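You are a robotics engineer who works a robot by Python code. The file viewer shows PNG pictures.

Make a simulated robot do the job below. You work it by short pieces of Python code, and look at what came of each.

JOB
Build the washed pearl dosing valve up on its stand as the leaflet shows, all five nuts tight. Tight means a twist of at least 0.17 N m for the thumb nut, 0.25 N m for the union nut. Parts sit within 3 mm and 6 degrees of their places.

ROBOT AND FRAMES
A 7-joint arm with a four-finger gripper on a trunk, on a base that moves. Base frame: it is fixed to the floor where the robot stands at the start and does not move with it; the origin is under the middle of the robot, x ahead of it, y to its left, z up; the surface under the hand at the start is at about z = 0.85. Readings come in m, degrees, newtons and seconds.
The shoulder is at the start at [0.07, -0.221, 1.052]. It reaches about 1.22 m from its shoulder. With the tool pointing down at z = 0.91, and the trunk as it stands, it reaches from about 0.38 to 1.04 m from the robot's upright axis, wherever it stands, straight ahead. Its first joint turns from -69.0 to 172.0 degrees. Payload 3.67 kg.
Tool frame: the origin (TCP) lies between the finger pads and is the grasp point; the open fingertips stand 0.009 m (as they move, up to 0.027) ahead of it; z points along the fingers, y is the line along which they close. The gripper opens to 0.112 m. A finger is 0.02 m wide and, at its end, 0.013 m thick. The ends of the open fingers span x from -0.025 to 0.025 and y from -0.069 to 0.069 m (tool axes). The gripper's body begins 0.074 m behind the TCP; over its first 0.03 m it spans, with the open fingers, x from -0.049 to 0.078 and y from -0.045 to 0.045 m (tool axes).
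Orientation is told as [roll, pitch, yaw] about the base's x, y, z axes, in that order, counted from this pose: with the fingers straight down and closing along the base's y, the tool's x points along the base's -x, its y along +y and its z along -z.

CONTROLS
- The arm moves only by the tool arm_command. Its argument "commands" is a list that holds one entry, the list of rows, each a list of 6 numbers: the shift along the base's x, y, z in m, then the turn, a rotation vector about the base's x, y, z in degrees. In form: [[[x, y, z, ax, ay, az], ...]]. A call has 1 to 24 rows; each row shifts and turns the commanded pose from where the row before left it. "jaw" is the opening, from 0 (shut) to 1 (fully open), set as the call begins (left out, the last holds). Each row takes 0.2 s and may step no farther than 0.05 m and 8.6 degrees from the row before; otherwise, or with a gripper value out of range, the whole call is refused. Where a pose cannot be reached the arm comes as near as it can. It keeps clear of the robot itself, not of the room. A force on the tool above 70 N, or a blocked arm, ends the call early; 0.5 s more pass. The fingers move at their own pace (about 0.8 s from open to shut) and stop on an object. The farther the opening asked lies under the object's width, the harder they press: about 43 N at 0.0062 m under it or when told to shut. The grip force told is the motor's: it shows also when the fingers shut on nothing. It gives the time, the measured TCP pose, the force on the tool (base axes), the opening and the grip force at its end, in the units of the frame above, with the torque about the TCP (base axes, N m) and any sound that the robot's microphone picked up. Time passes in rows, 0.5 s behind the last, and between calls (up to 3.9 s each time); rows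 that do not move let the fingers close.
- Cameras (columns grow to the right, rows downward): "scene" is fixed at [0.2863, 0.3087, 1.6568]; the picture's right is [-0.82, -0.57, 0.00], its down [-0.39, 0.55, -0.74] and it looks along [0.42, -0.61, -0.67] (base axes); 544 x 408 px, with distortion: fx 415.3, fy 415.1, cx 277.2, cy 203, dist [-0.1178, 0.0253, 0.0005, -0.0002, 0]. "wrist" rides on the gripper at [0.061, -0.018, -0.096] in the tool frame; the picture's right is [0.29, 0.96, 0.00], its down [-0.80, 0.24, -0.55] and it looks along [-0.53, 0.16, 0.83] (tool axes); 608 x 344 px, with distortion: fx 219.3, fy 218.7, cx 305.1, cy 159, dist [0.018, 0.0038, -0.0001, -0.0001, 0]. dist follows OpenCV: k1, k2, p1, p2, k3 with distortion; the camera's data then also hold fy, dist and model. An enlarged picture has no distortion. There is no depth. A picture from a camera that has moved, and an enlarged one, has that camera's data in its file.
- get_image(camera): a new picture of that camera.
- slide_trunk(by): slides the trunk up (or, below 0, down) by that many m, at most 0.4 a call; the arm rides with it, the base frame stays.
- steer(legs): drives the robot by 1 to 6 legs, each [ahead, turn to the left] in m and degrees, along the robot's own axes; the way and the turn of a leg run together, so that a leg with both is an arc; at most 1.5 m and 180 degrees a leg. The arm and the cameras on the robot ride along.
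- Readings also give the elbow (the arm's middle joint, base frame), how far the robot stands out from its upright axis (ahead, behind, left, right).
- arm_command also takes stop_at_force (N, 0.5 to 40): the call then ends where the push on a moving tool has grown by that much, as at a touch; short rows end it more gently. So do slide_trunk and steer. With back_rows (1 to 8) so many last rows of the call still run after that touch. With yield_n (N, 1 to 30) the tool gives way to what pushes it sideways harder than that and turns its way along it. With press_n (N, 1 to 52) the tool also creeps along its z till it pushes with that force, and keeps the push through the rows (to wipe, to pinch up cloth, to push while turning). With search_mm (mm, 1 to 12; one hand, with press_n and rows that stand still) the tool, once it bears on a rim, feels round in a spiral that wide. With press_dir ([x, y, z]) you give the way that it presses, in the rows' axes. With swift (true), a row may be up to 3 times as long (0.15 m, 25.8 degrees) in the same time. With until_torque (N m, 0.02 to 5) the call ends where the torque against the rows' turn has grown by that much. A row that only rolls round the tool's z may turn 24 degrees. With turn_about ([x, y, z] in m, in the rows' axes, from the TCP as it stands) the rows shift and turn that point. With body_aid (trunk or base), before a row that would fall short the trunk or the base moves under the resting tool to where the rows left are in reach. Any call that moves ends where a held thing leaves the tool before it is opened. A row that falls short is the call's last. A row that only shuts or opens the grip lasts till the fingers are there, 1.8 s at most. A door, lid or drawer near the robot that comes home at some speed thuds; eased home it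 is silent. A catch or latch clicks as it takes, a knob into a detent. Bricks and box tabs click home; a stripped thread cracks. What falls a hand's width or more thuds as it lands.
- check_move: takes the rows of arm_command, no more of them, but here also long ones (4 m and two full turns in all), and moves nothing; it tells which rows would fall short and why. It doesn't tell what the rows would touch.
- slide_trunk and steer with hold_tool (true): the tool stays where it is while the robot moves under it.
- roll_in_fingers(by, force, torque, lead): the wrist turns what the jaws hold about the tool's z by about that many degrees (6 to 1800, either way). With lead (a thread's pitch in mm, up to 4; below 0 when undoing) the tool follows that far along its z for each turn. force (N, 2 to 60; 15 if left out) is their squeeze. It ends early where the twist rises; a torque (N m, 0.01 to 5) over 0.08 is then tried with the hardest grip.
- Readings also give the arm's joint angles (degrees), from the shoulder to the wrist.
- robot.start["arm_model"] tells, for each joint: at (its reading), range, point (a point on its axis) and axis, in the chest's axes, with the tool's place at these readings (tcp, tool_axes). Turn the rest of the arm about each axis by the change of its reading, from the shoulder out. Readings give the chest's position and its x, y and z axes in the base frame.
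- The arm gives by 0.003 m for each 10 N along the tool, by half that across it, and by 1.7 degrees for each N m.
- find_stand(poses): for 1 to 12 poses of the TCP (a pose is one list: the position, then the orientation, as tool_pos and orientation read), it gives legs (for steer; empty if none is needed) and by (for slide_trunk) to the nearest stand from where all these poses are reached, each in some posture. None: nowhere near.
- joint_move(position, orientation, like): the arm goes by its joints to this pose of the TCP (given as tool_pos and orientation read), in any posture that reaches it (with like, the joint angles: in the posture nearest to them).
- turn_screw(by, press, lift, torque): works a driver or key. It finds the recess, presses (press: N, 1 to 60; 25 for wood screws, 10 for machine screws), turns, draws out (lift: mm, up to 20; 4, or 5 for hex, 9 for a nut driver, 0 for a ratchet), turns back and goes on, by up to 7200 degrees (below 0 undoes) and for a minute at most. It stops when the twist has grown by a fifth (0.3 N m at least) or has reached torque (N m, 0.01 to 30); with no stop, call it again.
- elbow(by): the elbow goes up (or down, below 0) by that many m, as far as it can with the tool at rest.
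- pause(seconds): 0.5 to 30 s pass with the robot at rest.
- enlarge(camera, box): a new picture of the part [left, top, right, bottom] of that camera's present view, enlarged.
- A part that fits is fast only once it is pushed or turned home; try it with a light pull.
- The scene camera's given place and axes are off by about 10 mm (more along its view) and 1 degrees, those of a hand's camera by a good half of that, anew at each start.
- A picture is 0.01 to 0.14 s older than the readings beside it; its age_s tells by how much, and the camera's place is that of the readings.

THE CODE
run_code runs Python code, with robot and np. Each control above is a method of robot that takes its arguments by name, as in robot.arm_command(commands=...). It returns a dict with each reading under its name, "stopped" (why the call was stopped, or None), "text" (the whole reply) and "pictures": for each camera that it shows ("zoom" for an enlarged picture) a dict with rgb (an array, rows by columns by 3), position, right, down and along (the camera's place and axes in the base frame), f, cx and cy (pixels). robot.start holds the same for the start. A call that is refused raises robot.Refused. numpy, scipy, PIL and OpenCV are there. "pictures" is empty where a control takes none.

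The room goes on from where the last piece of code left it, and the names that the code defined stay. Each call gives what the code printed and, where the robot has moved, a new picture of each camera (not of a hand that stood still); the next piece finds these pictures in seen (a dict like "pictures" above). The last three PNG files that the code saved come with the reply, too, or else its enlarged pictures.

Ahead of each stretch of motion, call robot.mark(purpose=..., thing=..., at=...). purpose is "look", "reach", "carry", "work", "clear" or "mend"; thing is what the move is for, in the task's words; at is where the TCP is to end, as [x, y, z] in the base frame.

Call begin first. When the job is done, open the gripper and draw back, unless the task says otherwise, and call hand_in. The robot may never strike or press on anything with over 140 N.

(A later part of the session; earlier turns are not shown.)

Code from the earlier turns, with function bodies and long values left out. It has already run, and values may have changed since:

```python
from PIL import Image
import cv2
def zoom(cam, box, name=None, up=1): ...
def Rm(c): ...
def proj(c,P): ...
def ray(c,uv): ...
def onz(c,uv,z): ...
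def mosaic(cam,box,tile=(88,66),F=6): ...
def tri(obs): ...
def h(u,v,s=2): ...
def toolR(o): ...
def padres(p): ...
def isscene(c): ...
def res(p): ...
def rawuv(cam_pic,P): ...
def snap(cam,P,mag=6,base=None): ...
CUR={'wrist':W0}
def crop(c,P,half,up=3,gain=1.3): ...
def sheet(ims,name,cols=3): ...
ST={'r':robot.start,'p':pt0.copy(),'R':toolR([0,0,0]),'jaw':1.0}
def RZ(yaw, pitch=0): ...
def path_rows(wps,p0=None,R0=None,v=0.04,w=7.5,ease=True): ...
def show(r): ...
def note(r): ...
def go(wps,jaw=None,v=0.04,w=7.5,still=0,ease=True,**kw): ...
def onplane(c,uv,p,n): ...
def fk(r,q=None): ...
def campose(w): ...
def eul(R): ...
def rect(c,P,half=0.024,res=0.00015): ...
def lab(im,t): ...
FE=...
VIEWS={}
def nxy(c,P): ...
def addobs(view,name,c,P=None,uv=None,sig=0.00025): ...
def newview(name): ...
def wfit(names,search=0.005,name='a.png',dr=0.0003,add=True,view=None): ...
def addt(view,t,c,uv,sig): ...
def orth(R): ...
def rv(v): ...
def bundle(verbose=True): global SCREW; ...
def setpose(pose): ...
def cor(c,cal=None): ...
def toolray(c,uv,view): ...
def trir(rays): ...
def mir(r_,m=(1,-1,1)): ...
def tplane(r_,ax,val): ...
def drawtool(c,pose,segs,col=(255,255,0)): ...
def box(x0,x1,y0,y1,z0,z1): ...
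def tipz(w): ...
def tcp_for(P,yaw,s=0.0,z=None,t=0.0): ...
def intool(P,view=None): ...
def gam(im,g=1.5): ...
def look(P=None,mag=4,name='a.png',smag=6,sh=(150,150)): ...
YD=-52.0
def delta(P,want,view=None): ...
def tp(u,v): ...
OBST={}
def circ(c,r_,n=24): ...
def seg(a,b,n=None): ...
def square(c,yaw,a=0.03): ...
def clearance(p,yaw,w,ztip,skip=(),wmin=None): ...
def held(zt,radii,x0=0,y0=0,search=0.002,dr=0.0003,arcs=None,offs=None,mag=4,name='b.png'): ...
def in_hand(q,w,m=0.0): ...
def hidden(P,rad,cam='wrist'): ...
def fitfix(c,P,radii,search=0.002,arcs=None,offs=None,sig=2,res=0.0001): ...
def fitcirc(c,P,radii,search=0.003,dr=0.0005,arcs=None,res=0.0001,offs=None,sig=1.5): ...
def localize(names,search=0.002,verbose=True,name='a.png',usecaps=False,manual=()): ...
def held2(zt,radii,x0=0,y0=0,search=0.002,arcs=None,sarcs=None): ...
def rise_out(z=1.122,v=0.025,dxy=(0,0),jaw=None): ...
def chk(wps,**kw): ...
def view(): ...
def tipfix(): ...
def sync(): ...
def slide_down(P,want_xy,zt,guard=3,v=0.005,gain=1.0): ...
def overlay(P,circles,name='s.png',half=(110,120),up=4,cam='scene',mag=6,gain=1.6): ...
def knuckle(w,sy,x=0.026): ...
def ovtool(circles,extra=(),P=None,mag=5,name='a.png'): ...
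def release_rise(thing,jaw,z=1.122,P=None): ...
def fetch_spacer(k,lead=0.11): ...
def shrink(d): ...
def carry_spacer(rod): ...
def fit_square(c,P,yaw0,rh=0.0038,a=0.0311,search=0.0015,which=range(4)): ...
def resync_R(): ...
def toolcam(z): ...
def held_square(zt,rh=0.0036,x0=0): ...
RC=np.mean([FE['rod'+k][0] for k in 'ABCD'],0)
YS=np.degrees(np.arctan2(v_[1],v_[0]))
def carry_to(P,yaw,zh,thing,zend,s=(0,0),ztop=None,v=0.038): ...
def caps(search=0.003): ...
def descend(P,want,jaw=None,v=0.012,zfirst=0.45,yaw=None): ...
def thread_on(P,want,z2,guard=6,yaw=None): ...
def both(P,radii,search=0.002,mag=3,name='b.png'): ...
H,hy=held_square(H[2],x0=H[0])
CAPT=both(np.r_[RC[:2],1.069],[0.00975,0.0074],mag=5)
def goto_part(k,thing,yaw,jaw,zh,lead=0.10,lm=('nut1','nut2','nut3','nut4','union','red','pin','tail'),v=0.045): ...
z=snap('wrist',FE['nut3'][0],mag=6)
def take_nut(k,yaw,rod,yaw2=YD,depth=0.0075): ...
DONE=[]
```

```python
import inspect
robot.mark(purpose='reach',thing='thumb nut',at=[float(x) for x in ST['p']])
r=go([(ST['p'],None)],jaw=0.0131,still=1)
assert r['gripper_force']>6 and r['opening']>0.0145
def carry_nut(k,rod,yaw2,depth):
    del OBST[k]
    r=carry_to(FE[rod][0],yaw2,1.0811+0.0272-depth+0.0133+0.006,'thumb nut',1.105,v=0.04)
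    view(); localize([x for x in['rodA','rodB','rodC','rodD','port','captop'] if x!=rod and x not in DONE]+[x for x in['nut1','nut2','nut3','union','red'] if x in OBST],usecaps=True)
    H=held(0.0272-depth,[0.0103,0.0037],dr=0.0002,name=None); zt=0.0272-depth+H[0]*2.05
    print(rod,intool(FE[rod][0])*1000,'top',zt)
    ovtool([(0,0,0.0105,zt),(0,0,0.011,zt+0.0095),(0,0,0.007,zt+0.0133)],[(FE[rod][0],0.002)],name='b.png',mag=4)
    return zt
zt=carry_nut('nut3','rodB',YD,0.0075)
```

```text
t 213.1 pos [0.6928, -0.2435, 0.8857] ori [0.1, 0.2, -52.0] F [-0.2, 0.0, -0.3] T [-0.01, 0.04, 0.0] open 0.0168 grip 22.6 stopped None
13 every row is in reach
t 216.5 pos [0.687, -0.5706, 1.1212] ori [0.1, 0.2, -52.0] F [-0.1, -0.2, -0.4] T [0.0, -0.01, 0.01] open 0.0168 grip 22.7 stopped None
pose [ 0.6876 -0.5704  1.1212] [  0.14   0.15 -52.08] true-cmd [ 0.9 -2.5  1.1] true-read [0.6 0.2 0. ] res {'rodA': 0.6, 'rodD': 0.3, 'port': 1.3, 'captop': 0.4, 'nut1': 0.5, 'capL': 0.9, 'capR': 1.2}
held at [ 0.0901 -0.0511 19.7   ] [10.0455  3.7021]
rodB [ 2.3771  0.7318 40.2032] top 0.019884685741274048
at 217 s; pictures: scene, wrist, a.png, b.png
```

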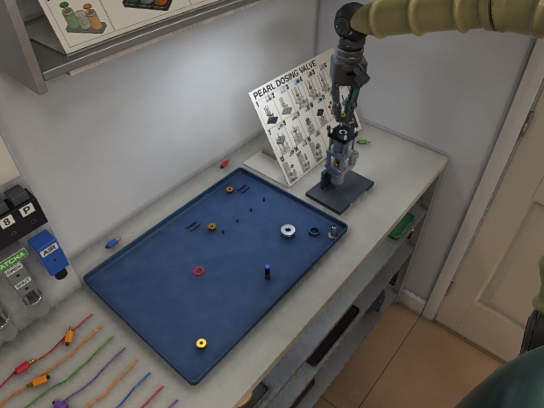

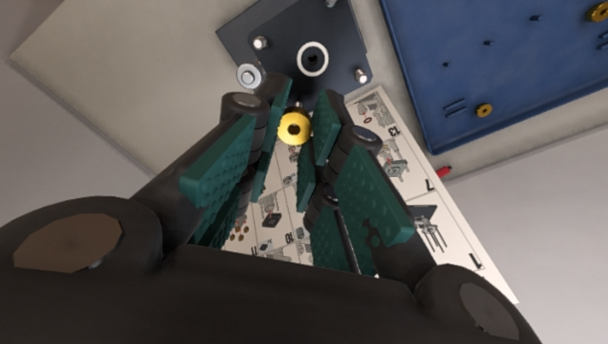

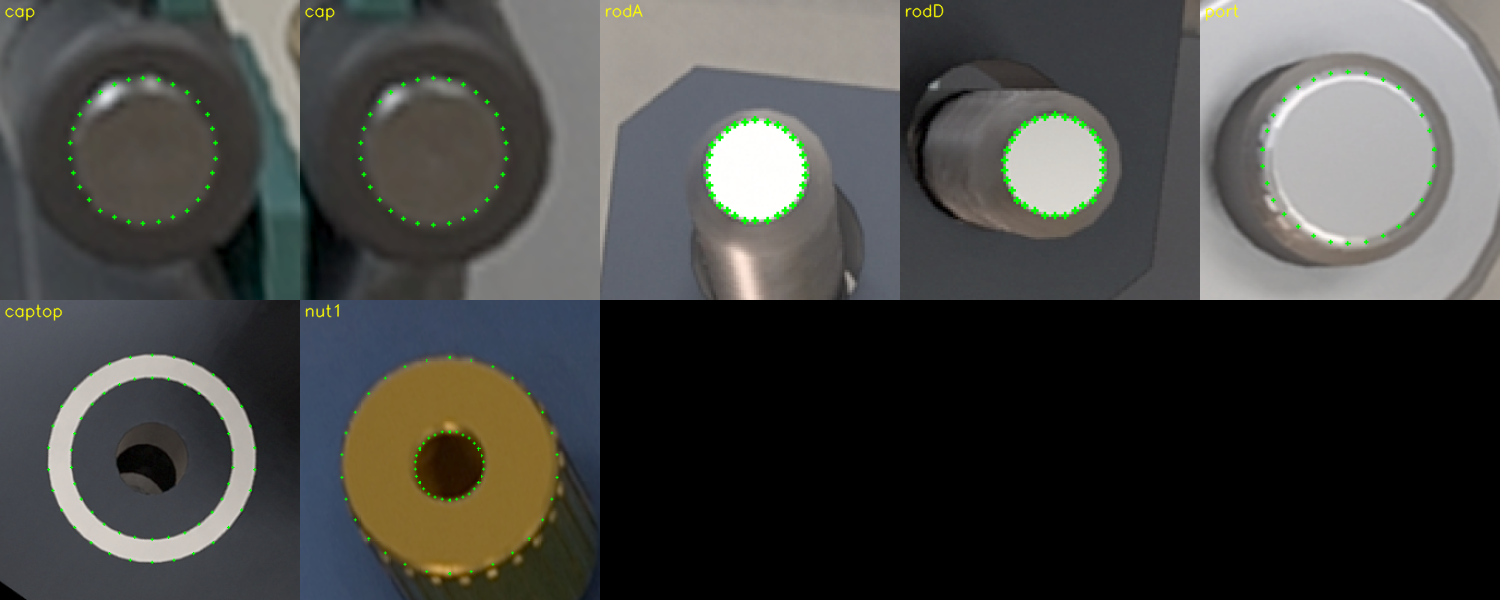

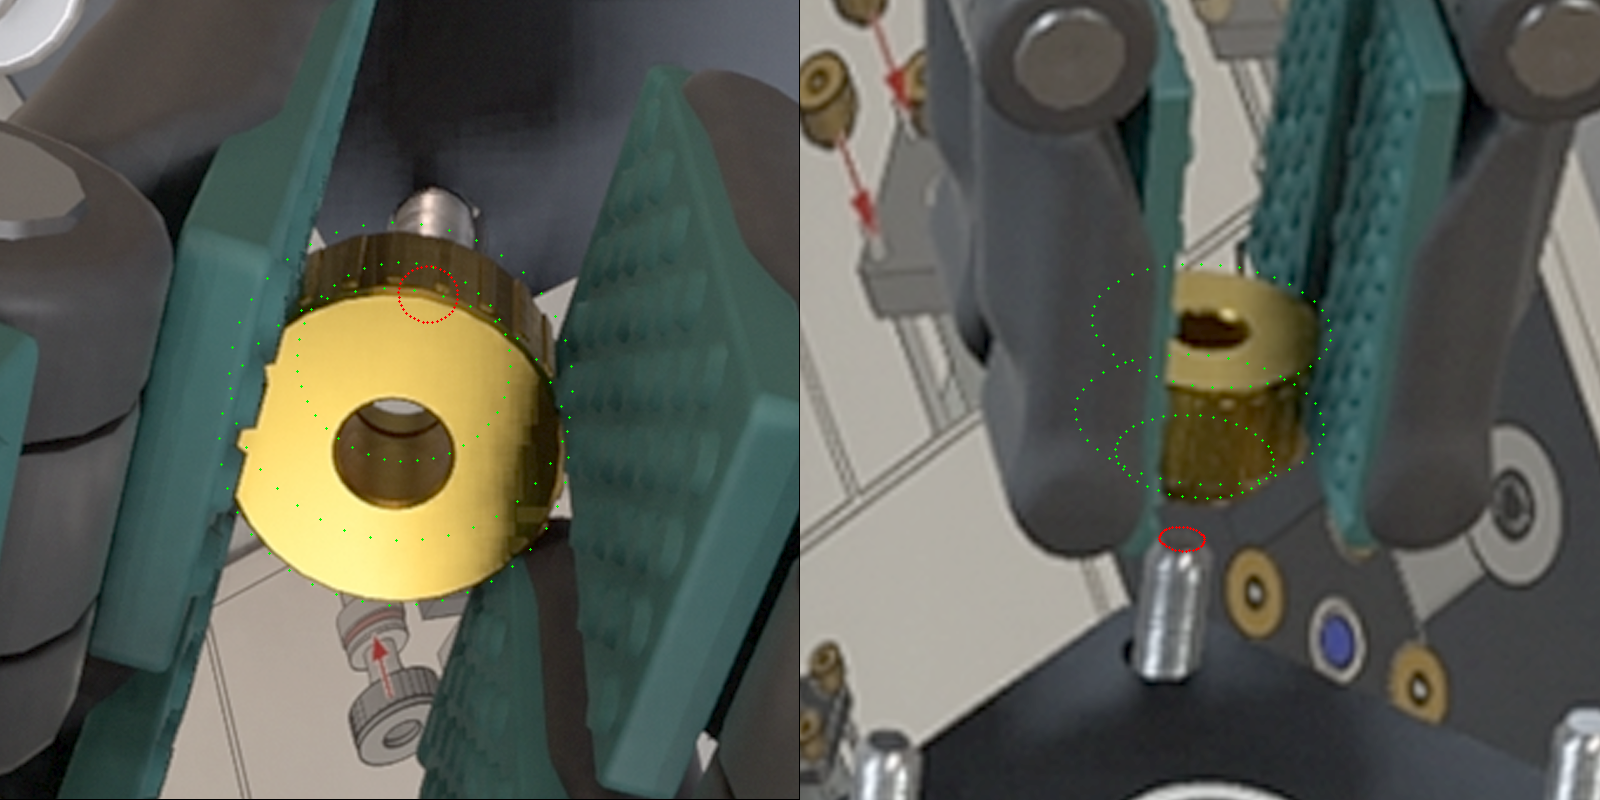

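```python
robot.mark(purpose='carry',thing='thumb nut',at=[float(FE['rodB'][0][0]),float(FE['rodB'][0][1]),1.11])
r=thread_on(FE['rodB'][0],[0,0],1.104,guard=4)
view(); localize(['rodA','rodD','port','captop','nut1','nut2'],usecaps=True,name=None)
H=held(zt,[0.0101,0.0037],dr=0.0002,name=None)
print('rodB',intool(FE['rodB'][0])*1000)
ovtool([(0,0,0.0101,zt),(0,0,0.007,zt+0.0133)],[(FE['rodB'][0],0.002)],name='b.png',mag=4)
```

```text
need [-0.8836  2.325   0.    ] shift [-0.5284  1.3902  0.    ]
t 218.6 pos [0.6866, -0.5682, 1.106] ori [0.1, 0.2, -52.0] F [1.4, -0.2, -0.8] T [-0.01, -0.02, 0.01] open 0.0168 grip 22.1 stopped stopped in row 7: the force on the tool changed by as much as was asked; the commanded pose now lies on the row's line, as far along as the tool got
pose [ 0.6866 -0.5679  1.1061] [  0.14   0.12 -52.07] true-cmd [0.  0.3 0.1] true-read [0.  0.3 0.1] res {'rodA': 0.6, 'rodD': 0.6, 'port': 1.7, 'captop': 0.5, 'nut1': 0.5, 'capL': 0.9, 'capR': 1.3}
held at [ 0.0385 -0.0611 19.8847] [10.0421  3.6934]
rodB [-0.178   0.0133 25.0081]
at 219 s; pictures: scene, wrist, b.png
```

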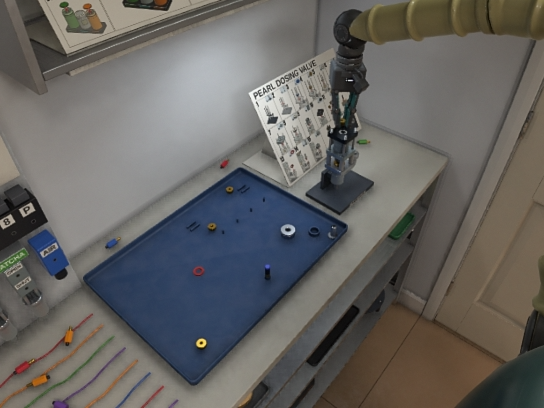

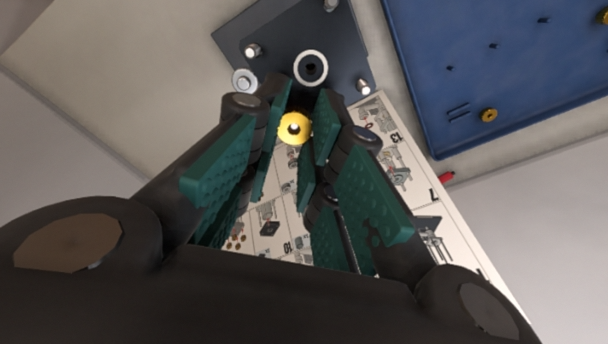

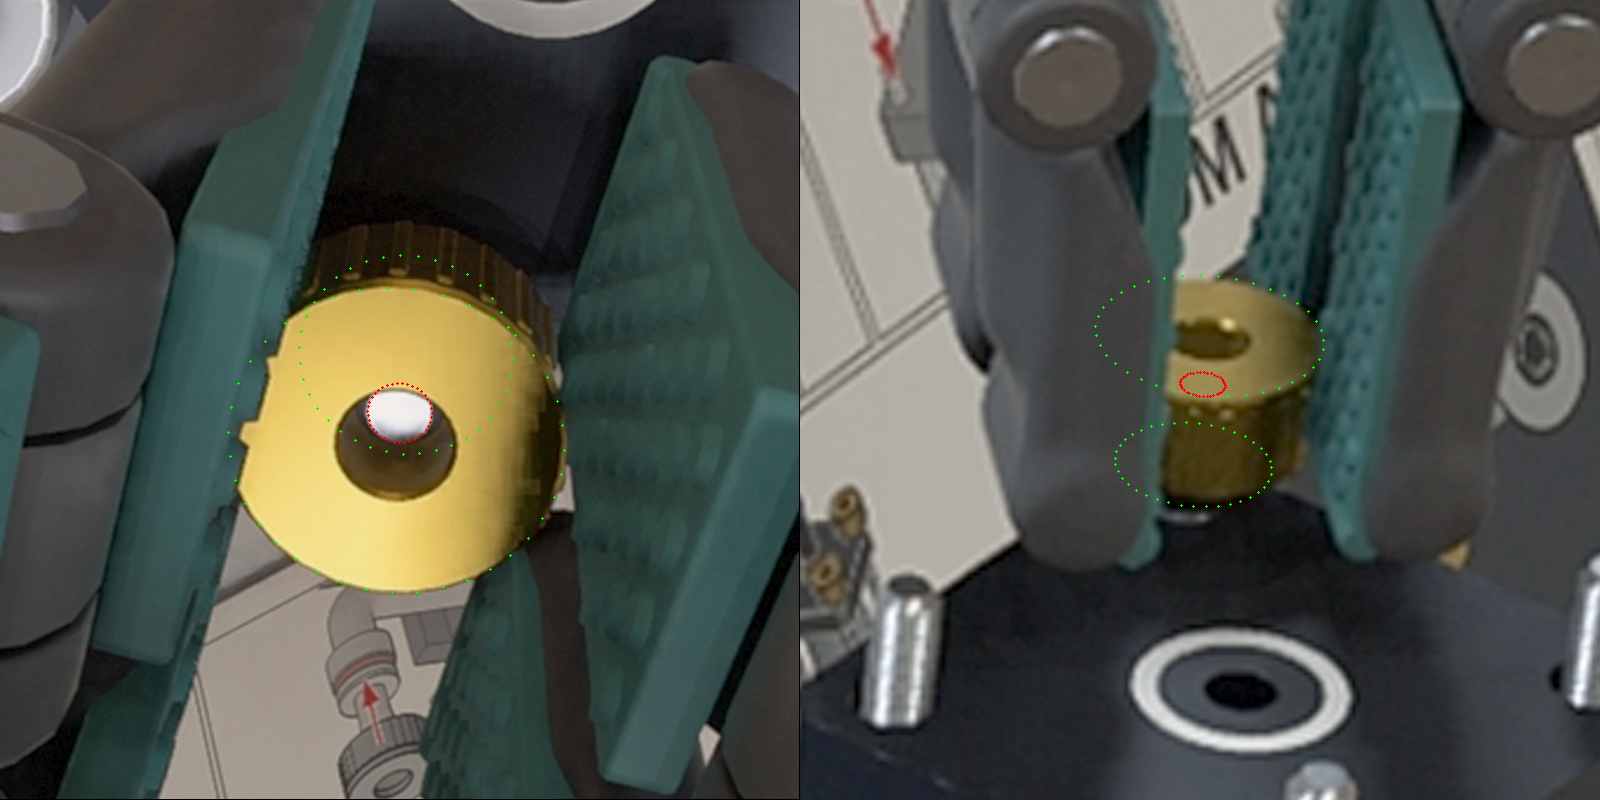

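```python
print(r['text'])
def ext(nm,P):
    z=snap('scene',P,mag=6); c=crop(z,P,90,up=4,gain=1.7); return c
robot.mark(purpose='work',thing='thumb nut',at=[0.6866,-0.568,1.103])
r=robot.roll_in_fingers(by=360,force=15,lead=1.0); print(r['text']); note(r)
ST['p']=np.array(r['tool_pos']); ST['R']=toolR(r['orientation'])
```

```text
t: 218.6
tool_pos: [0.6866, -0.5682, 1.106]
orientation: [0.1, 0.2, -52.0]
ft_force: [1.4, -0.2, -0.8]
torque: [-0.01, -0.02, 0.01]
opening: 0.0168
gripper_force: 22.1
joint angles: [162.8, 27.7, -11.1, 90.1, -24.0, -67.8, 41.4]
elbow: [0.2416, -0.4684, 1.4767]
joints allow a turn about the tool's z of: [190.0, -240.0]
trunk travel left (down, up): [-0.501, 0.339]
robot x, y, heading: [-0.0009, -0.0001, -0.4]
stands out: [0.742, 0.28, 0.3, 0.621]
chest position: [0.001, -0.0006, 1.0532]
chest axes: [[1.0, 0.0, -0.0003], [0.0, 1.0, 0.0007], [0.0003, -0.0007, 1.0]]
stopped in row 7: the force on the tool changed by as much as was asked; the commanded pose now lies on the row's line, as far along as the tool got
t: 241.8
tool_pos: [0.6873, -0.5678, 1.1059]
orientation: [-0.1, 0.2, -52.4]
ft_force: [-0.3, 0.0, 0.1]
mean force: [0.54, 0.17, -0.25]
torque: [-0.02, 0.01, -0.01]
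opening: 0.0258
gripper_force: 0.1
joint angles: [159.8, 18.6, -20.1, 90.0, -10.5, -64.9, 31.3]
elbow: [0.2738, -0.3991, 1.5012]
trunk travel left (down, up): [-0.501, 0.339]
robot x, y, heading: [-0.0009, -0.0001, -0.4]
stands out: [0.75, 0.28, 0.3, 0.626]
chest position: [0.0006, -0.0007, 1.0535]
chest axes: [[1.0, 0.0, -0.0002], [0.0, 1.0, 0.0006], [0.0002, -0.0006, 1.0]]
fingers rolled: 360.0
strokes: 4
at 242 s; pictures: scene, wrist
```

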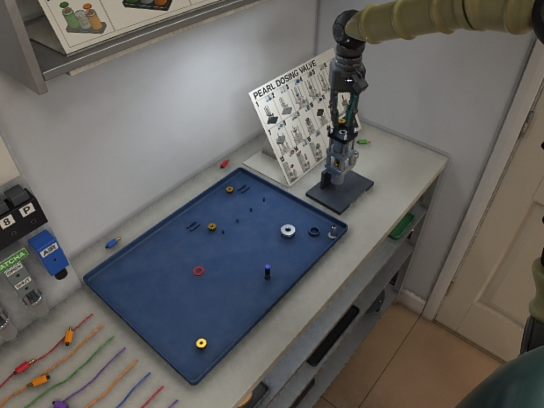

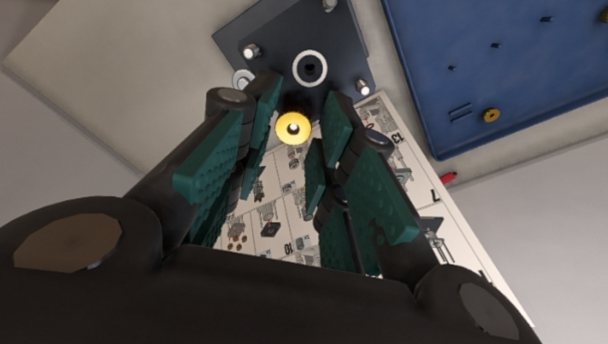

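```python
view(); localize(['rodA','rodD','captop','nut1','nut2'],usecaps=True,name=None)
def nutpos(rod,zg,name='a.png'):
    P=np.r_[FE[rod][0][:2],zg]
    T=both(P,[0.0101,0.0037],name=None) if False else None
    zw=snap('wrist',P,mag=4); Qw,rw,o1=fitcirc(zw,P,[0.0101,0.0037],search=0.002,dr=0.0002,sig=2)
    zs_=snap('scene',P); Qs,rs,o2=fitcirc(zs_,P,[0.0101,0.0037],search=0.003,dr=0.0002,sig=2)
    T,e=tri([(zw,proj(zw,Qw)[0]),(zs_,proj(zs_,Qs)[0])]); print('nut top',T,e*1000,'wrist',Qw-P,'scene',Qs-P)
    if name: sheet([o1,o2],name,2)
    return T
T=nutpos('rodB',1.086)
q=intool(T); print(q*1000, intool(FE['rodB'][0])*1000)
ovtool([(q[0],q[1],0.0101,q[2]),(q[0],q[1],0.007,q[2]+0.0133)],[(FE['rodB'][0],0.002)],name='b.png',mag=4)
```

```text
pose [ 0.6869 -0.5674  1.1052] [ -0.16   0.17 -52.41] true-cmd [-0.4  0.4 -0.7] true-read [-0.4  0.4 -0.7] res {'rodA': 0.7, 'rodD': 1.0, 'captop': 0.4, 'nut1': 0.1, 'capL': 0.7, 'capR': 0.2}
nut top [ 0.6867 -0.5679  1.0847] [0.007 0.007] wrist [-0.0005  0.0005  0.    ] scene [-0.0009  0.002   0.    ]
[-0.3011 -0.4231 20.5214] [-0.3554 -0.4102 24.1254]
at 242 s; pictures: a.png, b.png
```

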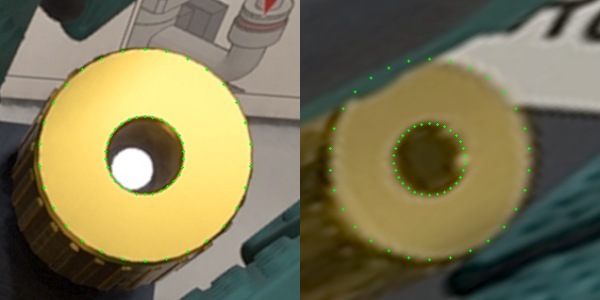

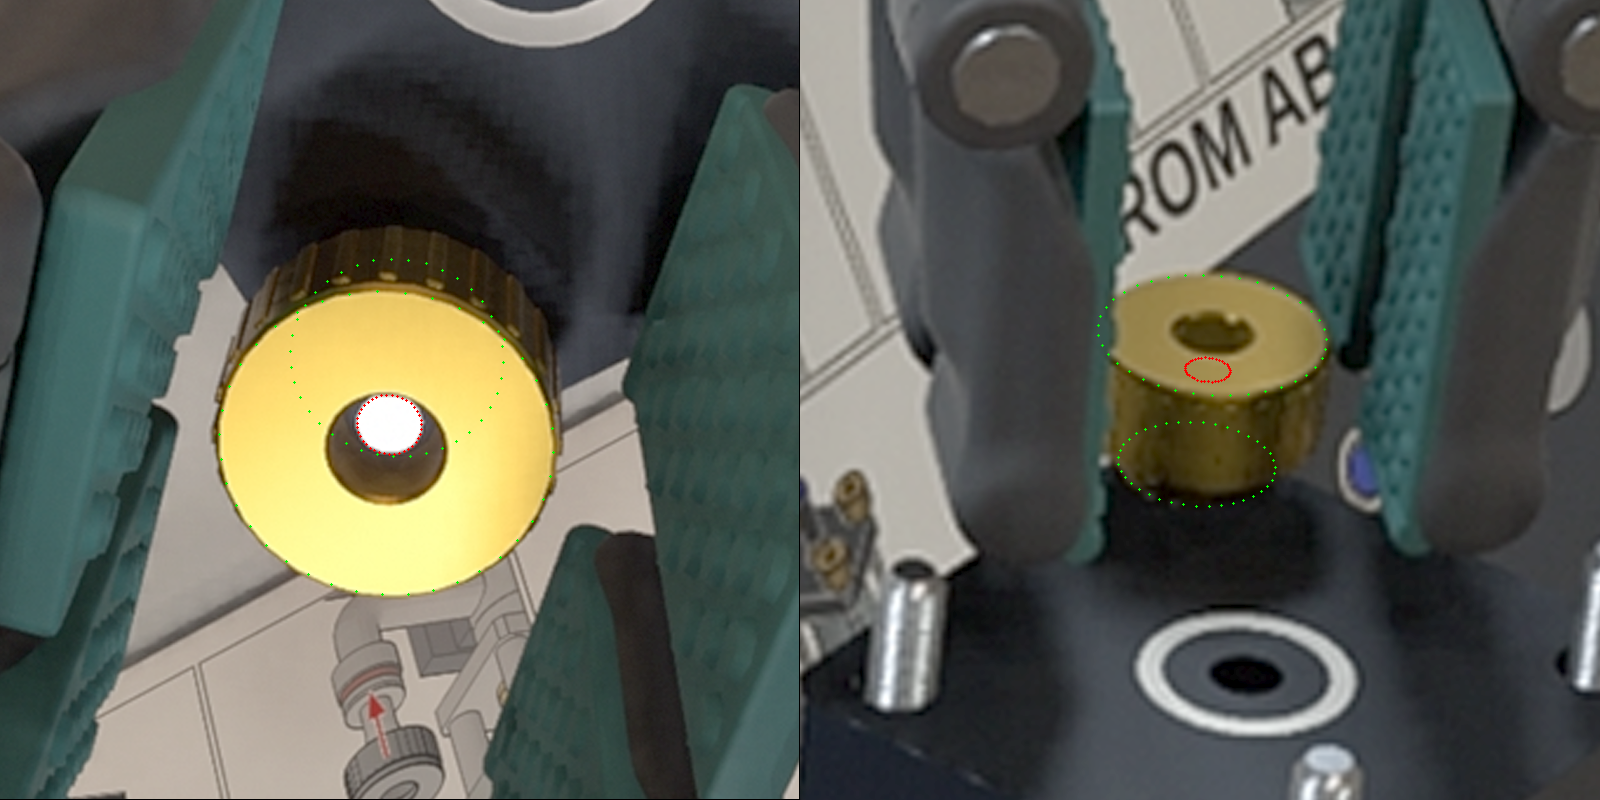

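```python
def ovfing(w,name='a.png',zs=(0.0273,0.0213,0.0153),up=5,half=110):
    p,R=VIEWS[CUR['name']]['pose']; P=p+R@np.array([0,0,0.015])
    z=snap('scene',P,mag=6); c=crop(z,P,half,up=up,gain=2.0); im=c['rgb'].copy()
    for sx in(1,-1):
        for sy in(1,-1):
            for zz,col in zip(zs,[(255,0,0),(0,255,0),(0,128,255)]):
                q=np.array([[5,w*500],[25,w*500],[25,w*500+13],[5,w*500+13]])/1000*[sx,sy]
                u=proj(c,p+np.c_[q,np.full(4,zz)]@R.T)
                cv2.polylines(im,[np.int32(np.round(u))],True,col,1,cv2.LINE_AA)
    Image.fromarray(im).save(name)
ovfing(0.0258)
P=np.array([0.81,-0.6,0.95])
z=zoom('scene',[262,95,352,163]); Image.fromarray(cv2.resize(z['rgb'],None,fx=2,fy=2,interpolation=cv2.INTER_CUBIC)).save('b.png')
```

```text
at 242 s; pictures: a.png, b.png
```

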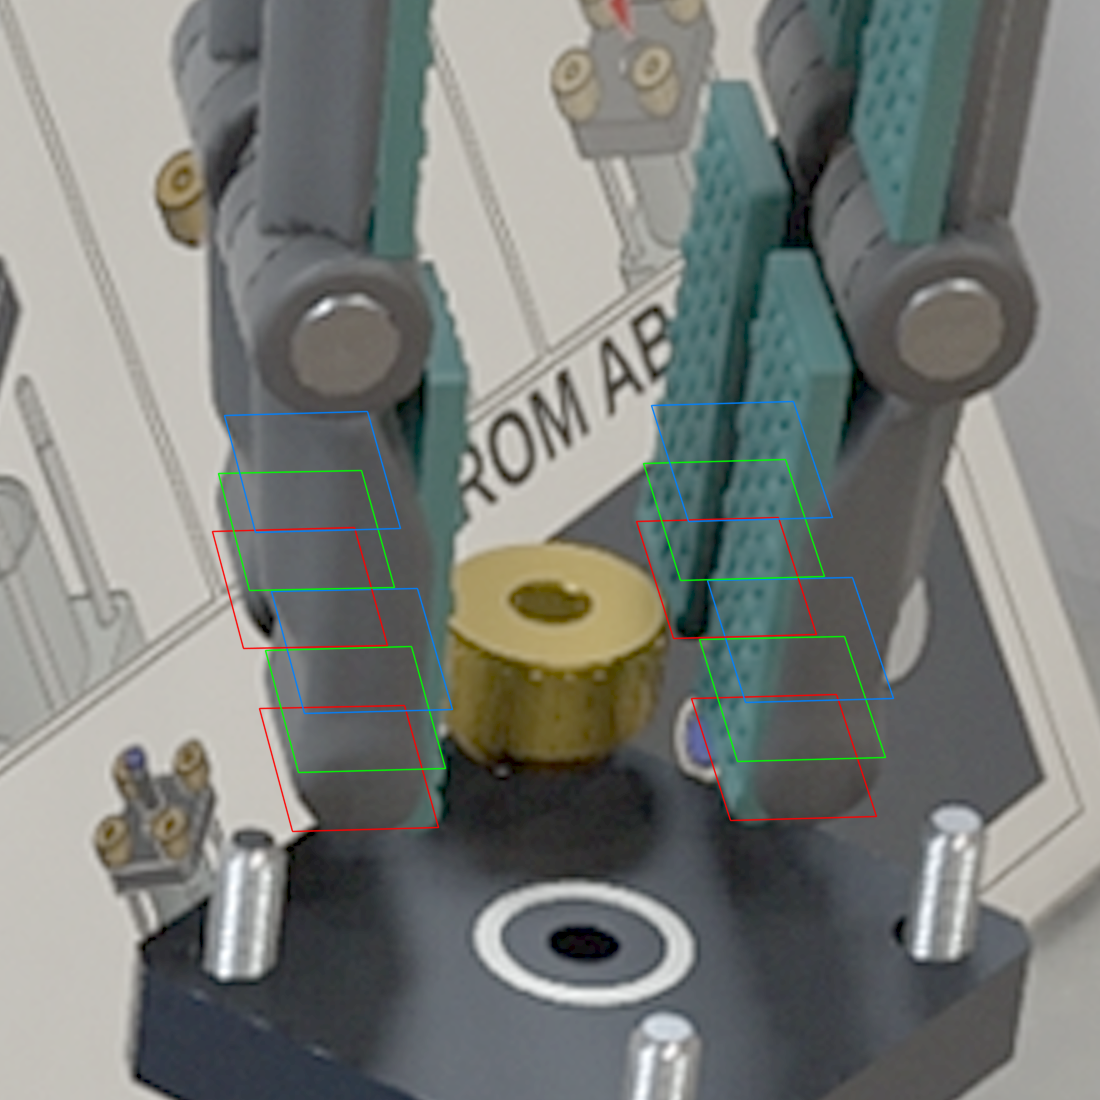

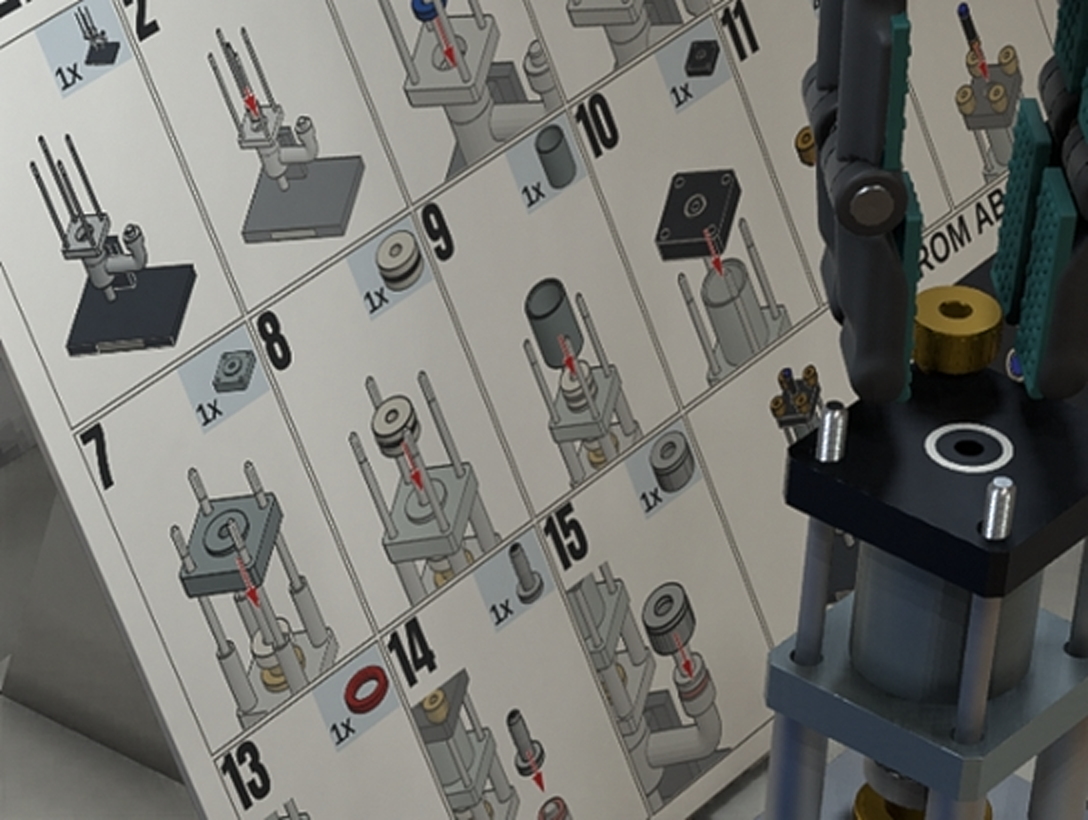

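```python
robot.mark(purpose='work',thing='thumb nut',at=[0.6866,-0.568,1.102])
r=robot.roll_in_fingers(by=720,force=15,lead=1.5); print(r['text']); note(r)
ST['p']=np.array(r['tool_pos']); ST['R']=toolR(r['orientation'])
```

```text
t: 284.1
tool_pos: [0.6864, -0.5671, 1.1043]
orientation: [-1.0, 0.1, -53.6]
ft_force: [-0.9, -0.8, 0.4]
mean force: [0.22, 0.01, -0.13]
torque: [-0.03, -0.01, -0.01]
opening: 0.0258
gripper_force: 0.0
joint angles: [157.5, 13.7, -24.9, 89.9, -3.6, -64.5, 27.0]
elbow: [0.2931, -0.3598, 1.5055]
trunk travel left (down, up): [-0.502, 0.338]
robot x, y, heading: [-0.0009, -0.0001, -0.4]
stands out: [0.755, 0.28, 0.3, 0.627]
chest position: [0.0006, -0.0006, 1.0535]
chest axes: [[1.0, 0.0, -0.0002], [0.0, 1.0, 0.0005], [0.0002, -0.0005, 1.0]]
fingers rolled: 720.0
strokes: 6
at 284 s; pictures: scene, wrist
```

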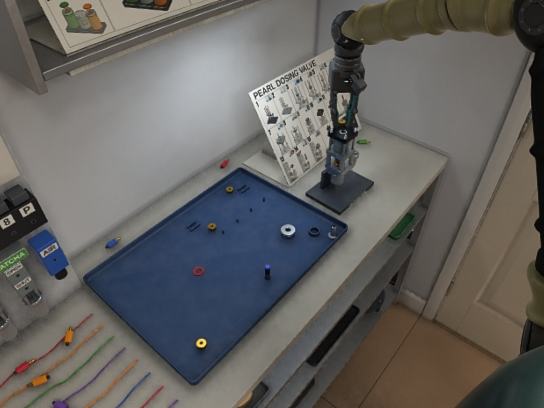

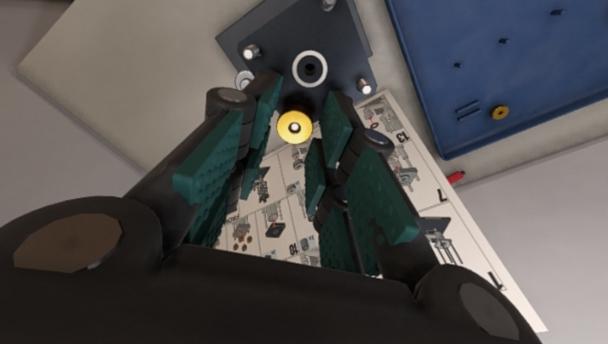

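```python
view(); localize(['rodA','rodD','captop','nut1','nut2'],usecaps=True,name=None)
T=nutpos('rodB',1.0825,name=None)
def ovcap(name='a.png',up=5,half=110):
    P=FE['captop'][0]+[0,0,0.002]
    z=snap('scene',P,mag=6); c=crop(z,P,half,up=up,gain=2.0); im=c['rgb'].copy()
    q=np.array([[30,27],[27,30],[-27,30],[-30,27],[-30,-27],[-27,-30],[27,-30],[30,-27]])/1000
    Rz=rv(np.radians([0,0,YS]))
    for zz in(0,-0.012):
        u=proj(c,FE['captop'][0]+np.c_[q,np.full(8,zz)]@Rz.T)
        for x in u: cv2.circle(im,tuple(np.int32(np.round(x))),2,(0,255,0),-1)
    Image.fromarray(im).save(name)
ovcap()
```

```text
pose [ 0.6869 -0.5677  1.1044] [ -1.08   0.   -53.72] true-cmd [ 0.5 -0.6  0.1] true-read [ 0.5 -0.6  0.1] res {'rodA': 0.1, 'rodD': 1.7, 'captop': 1.4, 'nut1': 0.4, 'capL': 0.4, 'capR': 0.2}
nut top [ 0.6866 -0.5676  1.0831] [0.0416 0.0416] wrist [-0.      0.0001  0.    ] scene [ 0.0003 -0.0006  0.    ]
at 284 s; pictures: a.png
```

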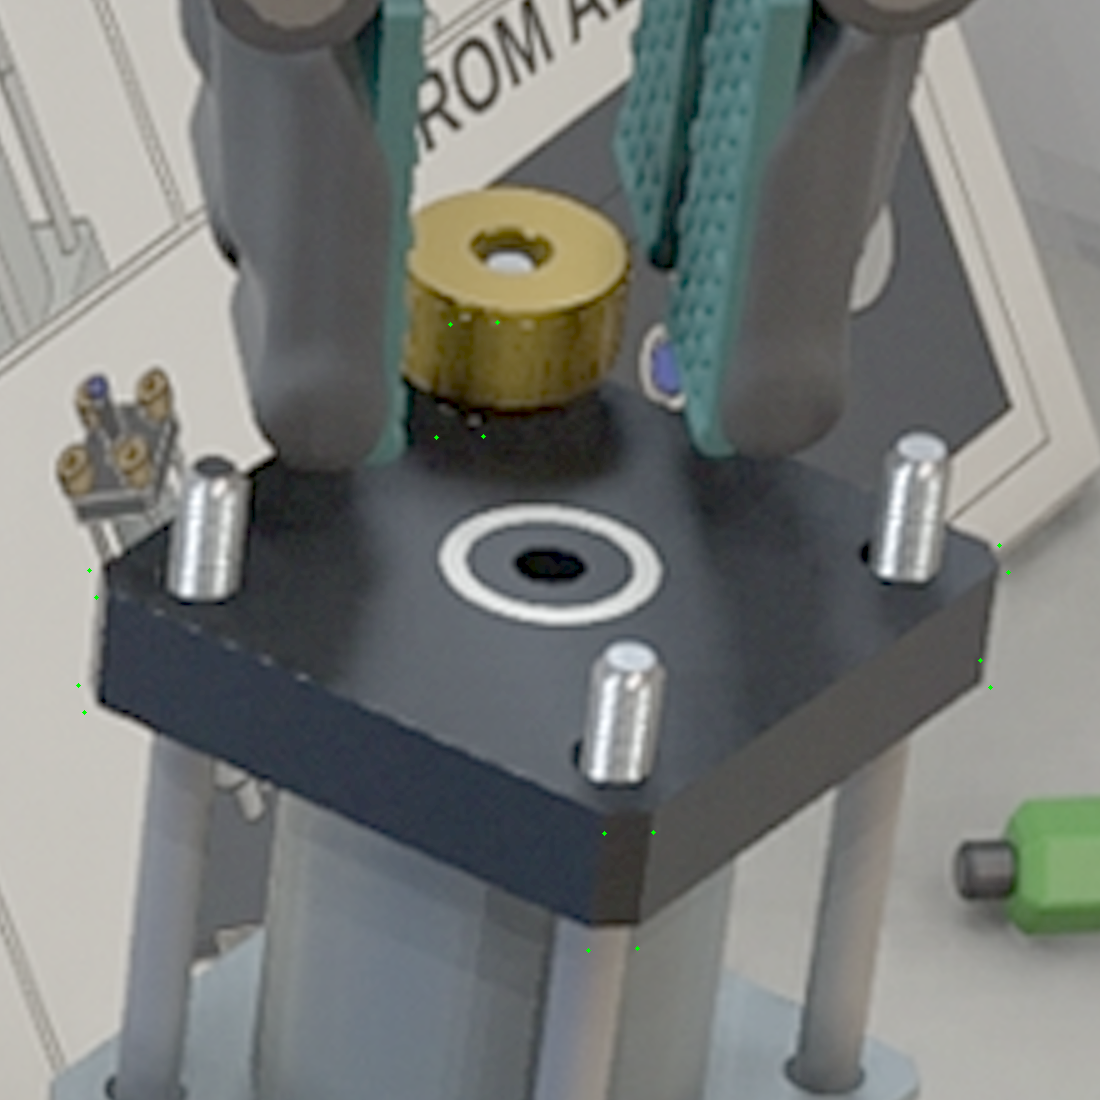

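```python
robot.mark(purpose='work',thing='thumb nut',at=[0.6866,-0.568,1.102])
r=robot.roll_in_fingers(by=720,force=15,lead=1.0,torque=0.25); print(r['text']); note(r)
ST['p']=np.array(r['tool_pos']); ST['R']=toolR(r['orientation'])
```

```text
t: 321.9
tool_pos: [0.687, -0.5667, 1.1041]
orientation: [-1.3, 0.1, -55.5]
ft_force: [0.6, -0.5, 0.5]
mean force: [0.65, 0.06, -0.35]
torque: [-0.03, 0.0, -0.02]
opening: 0.026
gripper_force: 0.0
joint angles: [157.0, 12.6, -26.0, 90.0, -1.7, -64.6, 27.4]
elbow: [0.297, -0.3512, 1.5058]
trunk travel left (down, up): [-0.502, 0.338]
robot x, y, heading: [-0.0009, -0.0001, -0.4]
stands out: [0.755, 0.28, 0.3, 0.627]
chest position: [0.0006, -0.0006, 1.0535]
chest axes: [[1.0, 0.0, -0.0002], [0.0, 1.0, 0.0005], [0.0002, -0.0005, 1.0]]
fingers rolled: 188.0
strokes: 6
stopped: the twist at the wrist rose to the torque asked for
at 322 s; pictures: scene, wrist
```

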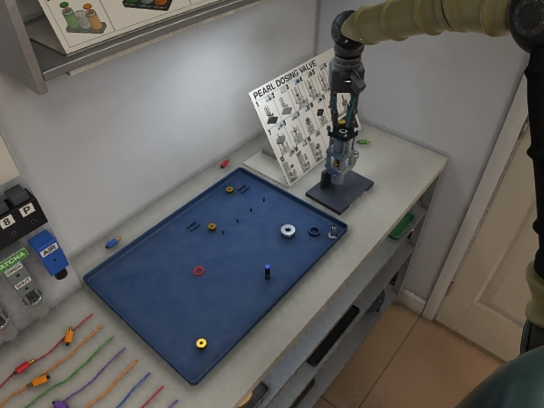

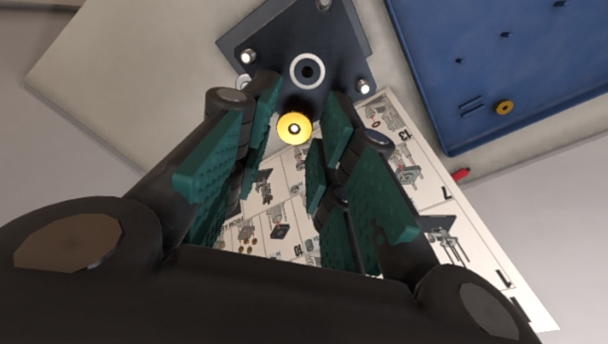

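```python
view(); localize(['rodA','rodD','captop','nut1','nut2'],usecaps=True,name=None)
T=nutpos('rodB',1.082,name=None)
ovcap()
```

```text
pose [ 0.6864 -0.5669  1.1044] [ -1.15   0.05 -55.51] true-cmd [-0.6 -0.2  0.3] true-read [-0.6 -0.2  0.3] res {'rodA': 0.4, 'rodD': 2.0, 'captop': 4.4, 'nut1': 0.4, 'capL': 0.8, 'capR': 0.4}
nut top [ 0.6867 -0.5677  1.0823] [0.0307 0.0307] wrist [0.     0.0002 0.    ] scene [ 0.0002 -0.0002  0.    ]
at 322 s; pictures: a.png
```

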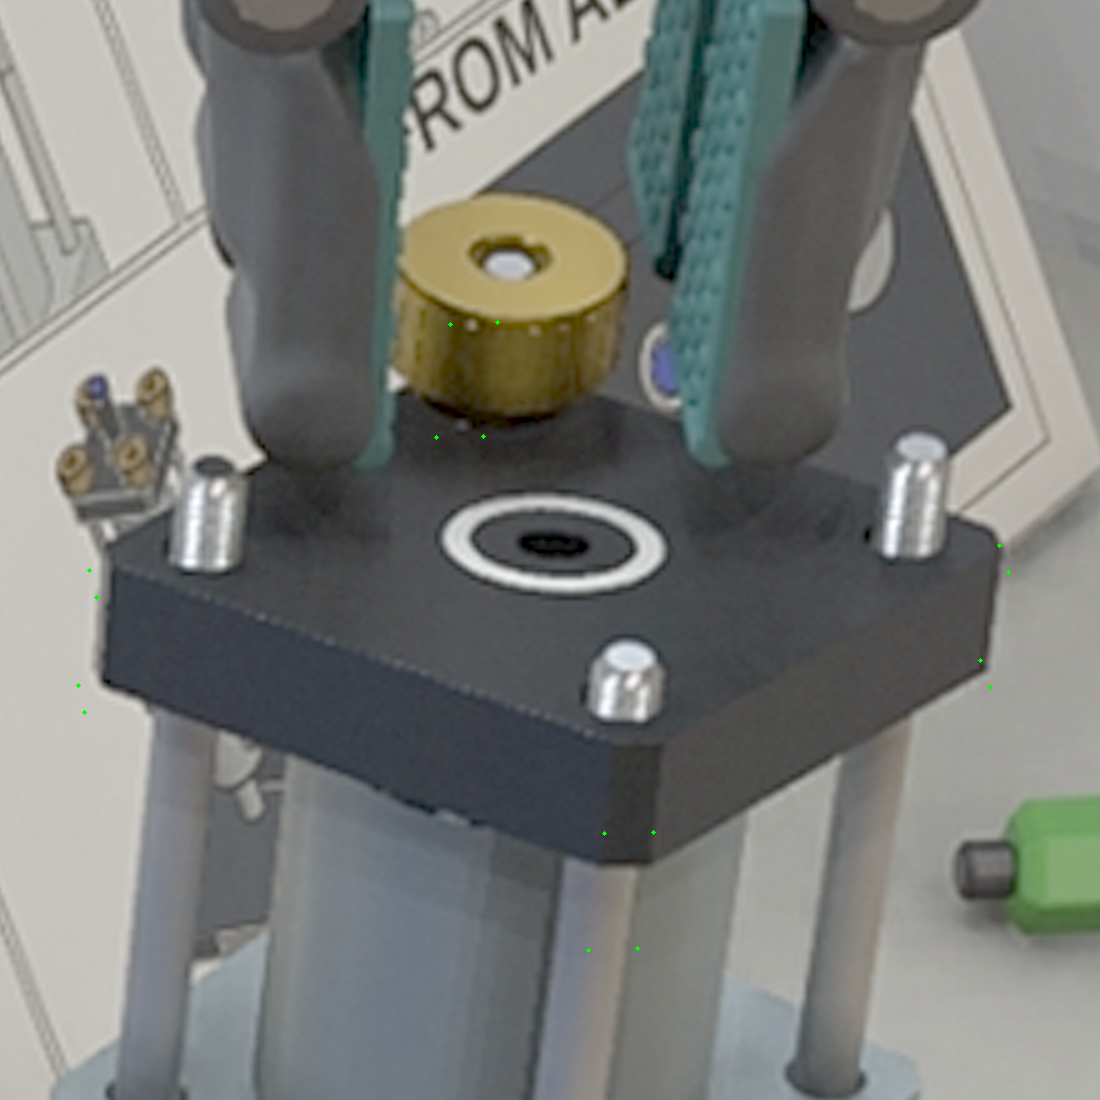

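```python
NB=np.array([0.6867,-0.5678])
robot.mark(purpose='mend',thing='thumb nut',at=[0.6867,-0.5678,1.104])
sync(); resync_R(); p0=ST['p'].copy()
d=np.r_[NB,1.1035]-p0
r=go([(p0+shrink(d),RZ(-55.5))],jaw=0.0100,still=4); ST['p']=p0+d
TL=[]
def turn(by,dz=0,step=12,still=0,**kw):
    """turn about the vertical through the TCP; by>0 is anticlockwise from above"""
    n=int(np.ceil(abs(by)/step)); R=ST['R']; ax=-R[:,2]
    rows=[list(map(float,np.r_[0,0,dz/n,ax*by/n]))]*n+[[0]*6]*still
    r=robot.arm_command(commands=[rows],**kw)
    if r['stopped']: ST['p']=np.array(r['tool_pos']); ST['R']=RZ(r['orientation'][2])
    else: ST['p']=ST['p']+[0,0,dz]; ST['R']=rv(np.radians(ax*by))@R
    note(r); show(r); TL.append((r['t'],r['orientation'][2],r['torque'][2],r['ft_force'])); return r
def capview(lbl=''):
    P=FE['captop'][0]+[0,0,0.002]
    z=snap('scene',P,mag=6); c=crop(z,P,110,up=2.2,gain=2.0); return lab(c['rgb'].copy(),lbl)
ims=[]
for a in (15,30,45):
    r=turn(a,dz=a/360*0.001,step=10); ims.append(capview(str(r['orientation'][2])))
sheet(ims,'a.png',3)
```

```text
t 323.0 pos [0.6872, -0.5672, 1.1037] ori [-0.1, 0.1, -55.5] F [0.8, -0.2, 2.8] T [0.02, -0.02, -0.03] open 0.0177 grip 26.7 stopped None
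t 323.8 pos [0.6871, -0.5672, 1.1037] ori [-0.2, 0.0, -40.6] F [-1.0, 0.4, 3.8] T [0.02, 0.02, -0.09] open 0.0177 grip 26.8 stopped None
t 324.8 pos [0.6861, -0.5684, 1.1026] ori [-0.3, 0.0, -10.7] F [3.0, -0.3, 0.5] T [-0.05, 0.0, -0.04] open 0.0171 grip 42.8 stopped None
t 326.2 pos [0.6863, -0.5686, 1.1028] ori [-0.1, 0.3, 34.8] F [1.1, 0.4, 1.8] T [-0.1, -0.14, -0.03] open 0.0171 grip 42.6 stopped None
at 326 s; pictures: scene, wrist, a.png
```

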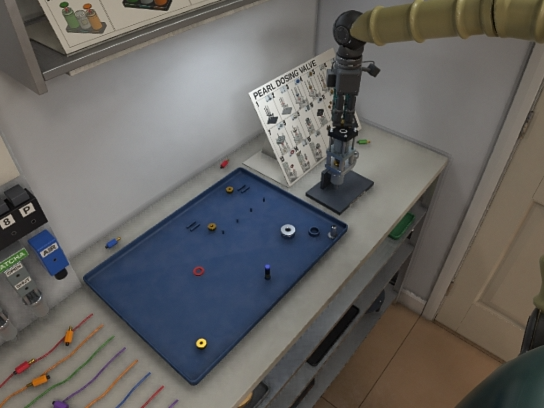

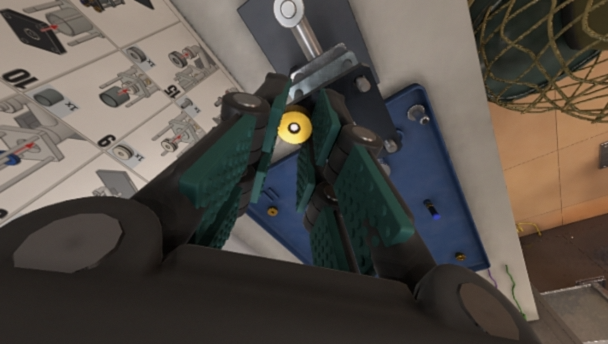

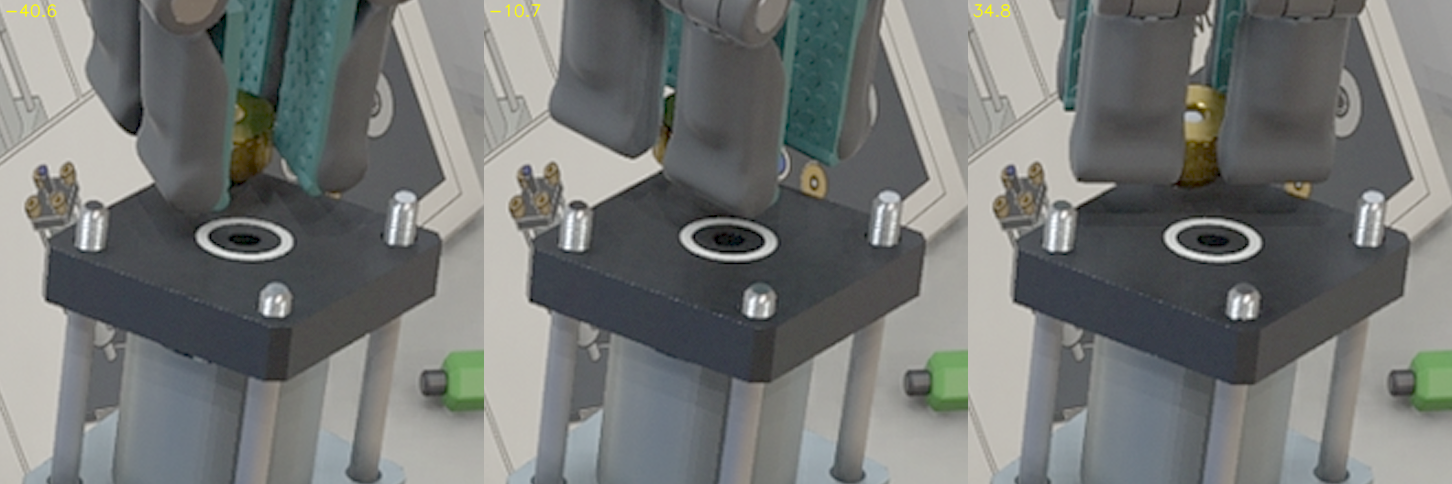

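```python
ims=[]
for a in (45,45):
    r=turn(a,dz=a/360*0.001,step=12); ims.append(capview(str(r['orientation'][2])))
sheet(ims,'b.png',2); ovcap()
print(r['joint angles'])
```

```text
t 327.5 pos [0.6864, -0.5685, 1.1029] ori [0.2, 0.3, 79.9] F [0.3, -0.1, 2.4] T [-0.08, -0.07, -0.03] open 0.0171 grip 42.6 stopped None
t 328.6 pos [0.6864, -0.5685, 1.1031] ori [0.3, 0.3, 124.9] F [4.2, -0.2, 4.8] T [-0.02, 0.01, -0.01] open 0.0171 grip 43.1 stopped None
[163.0, 46.6, 9.3, 90.4, -48.5, -79.6, -118.0]
at 329 s; pictures: scene, wrist, b.png, a.png
```

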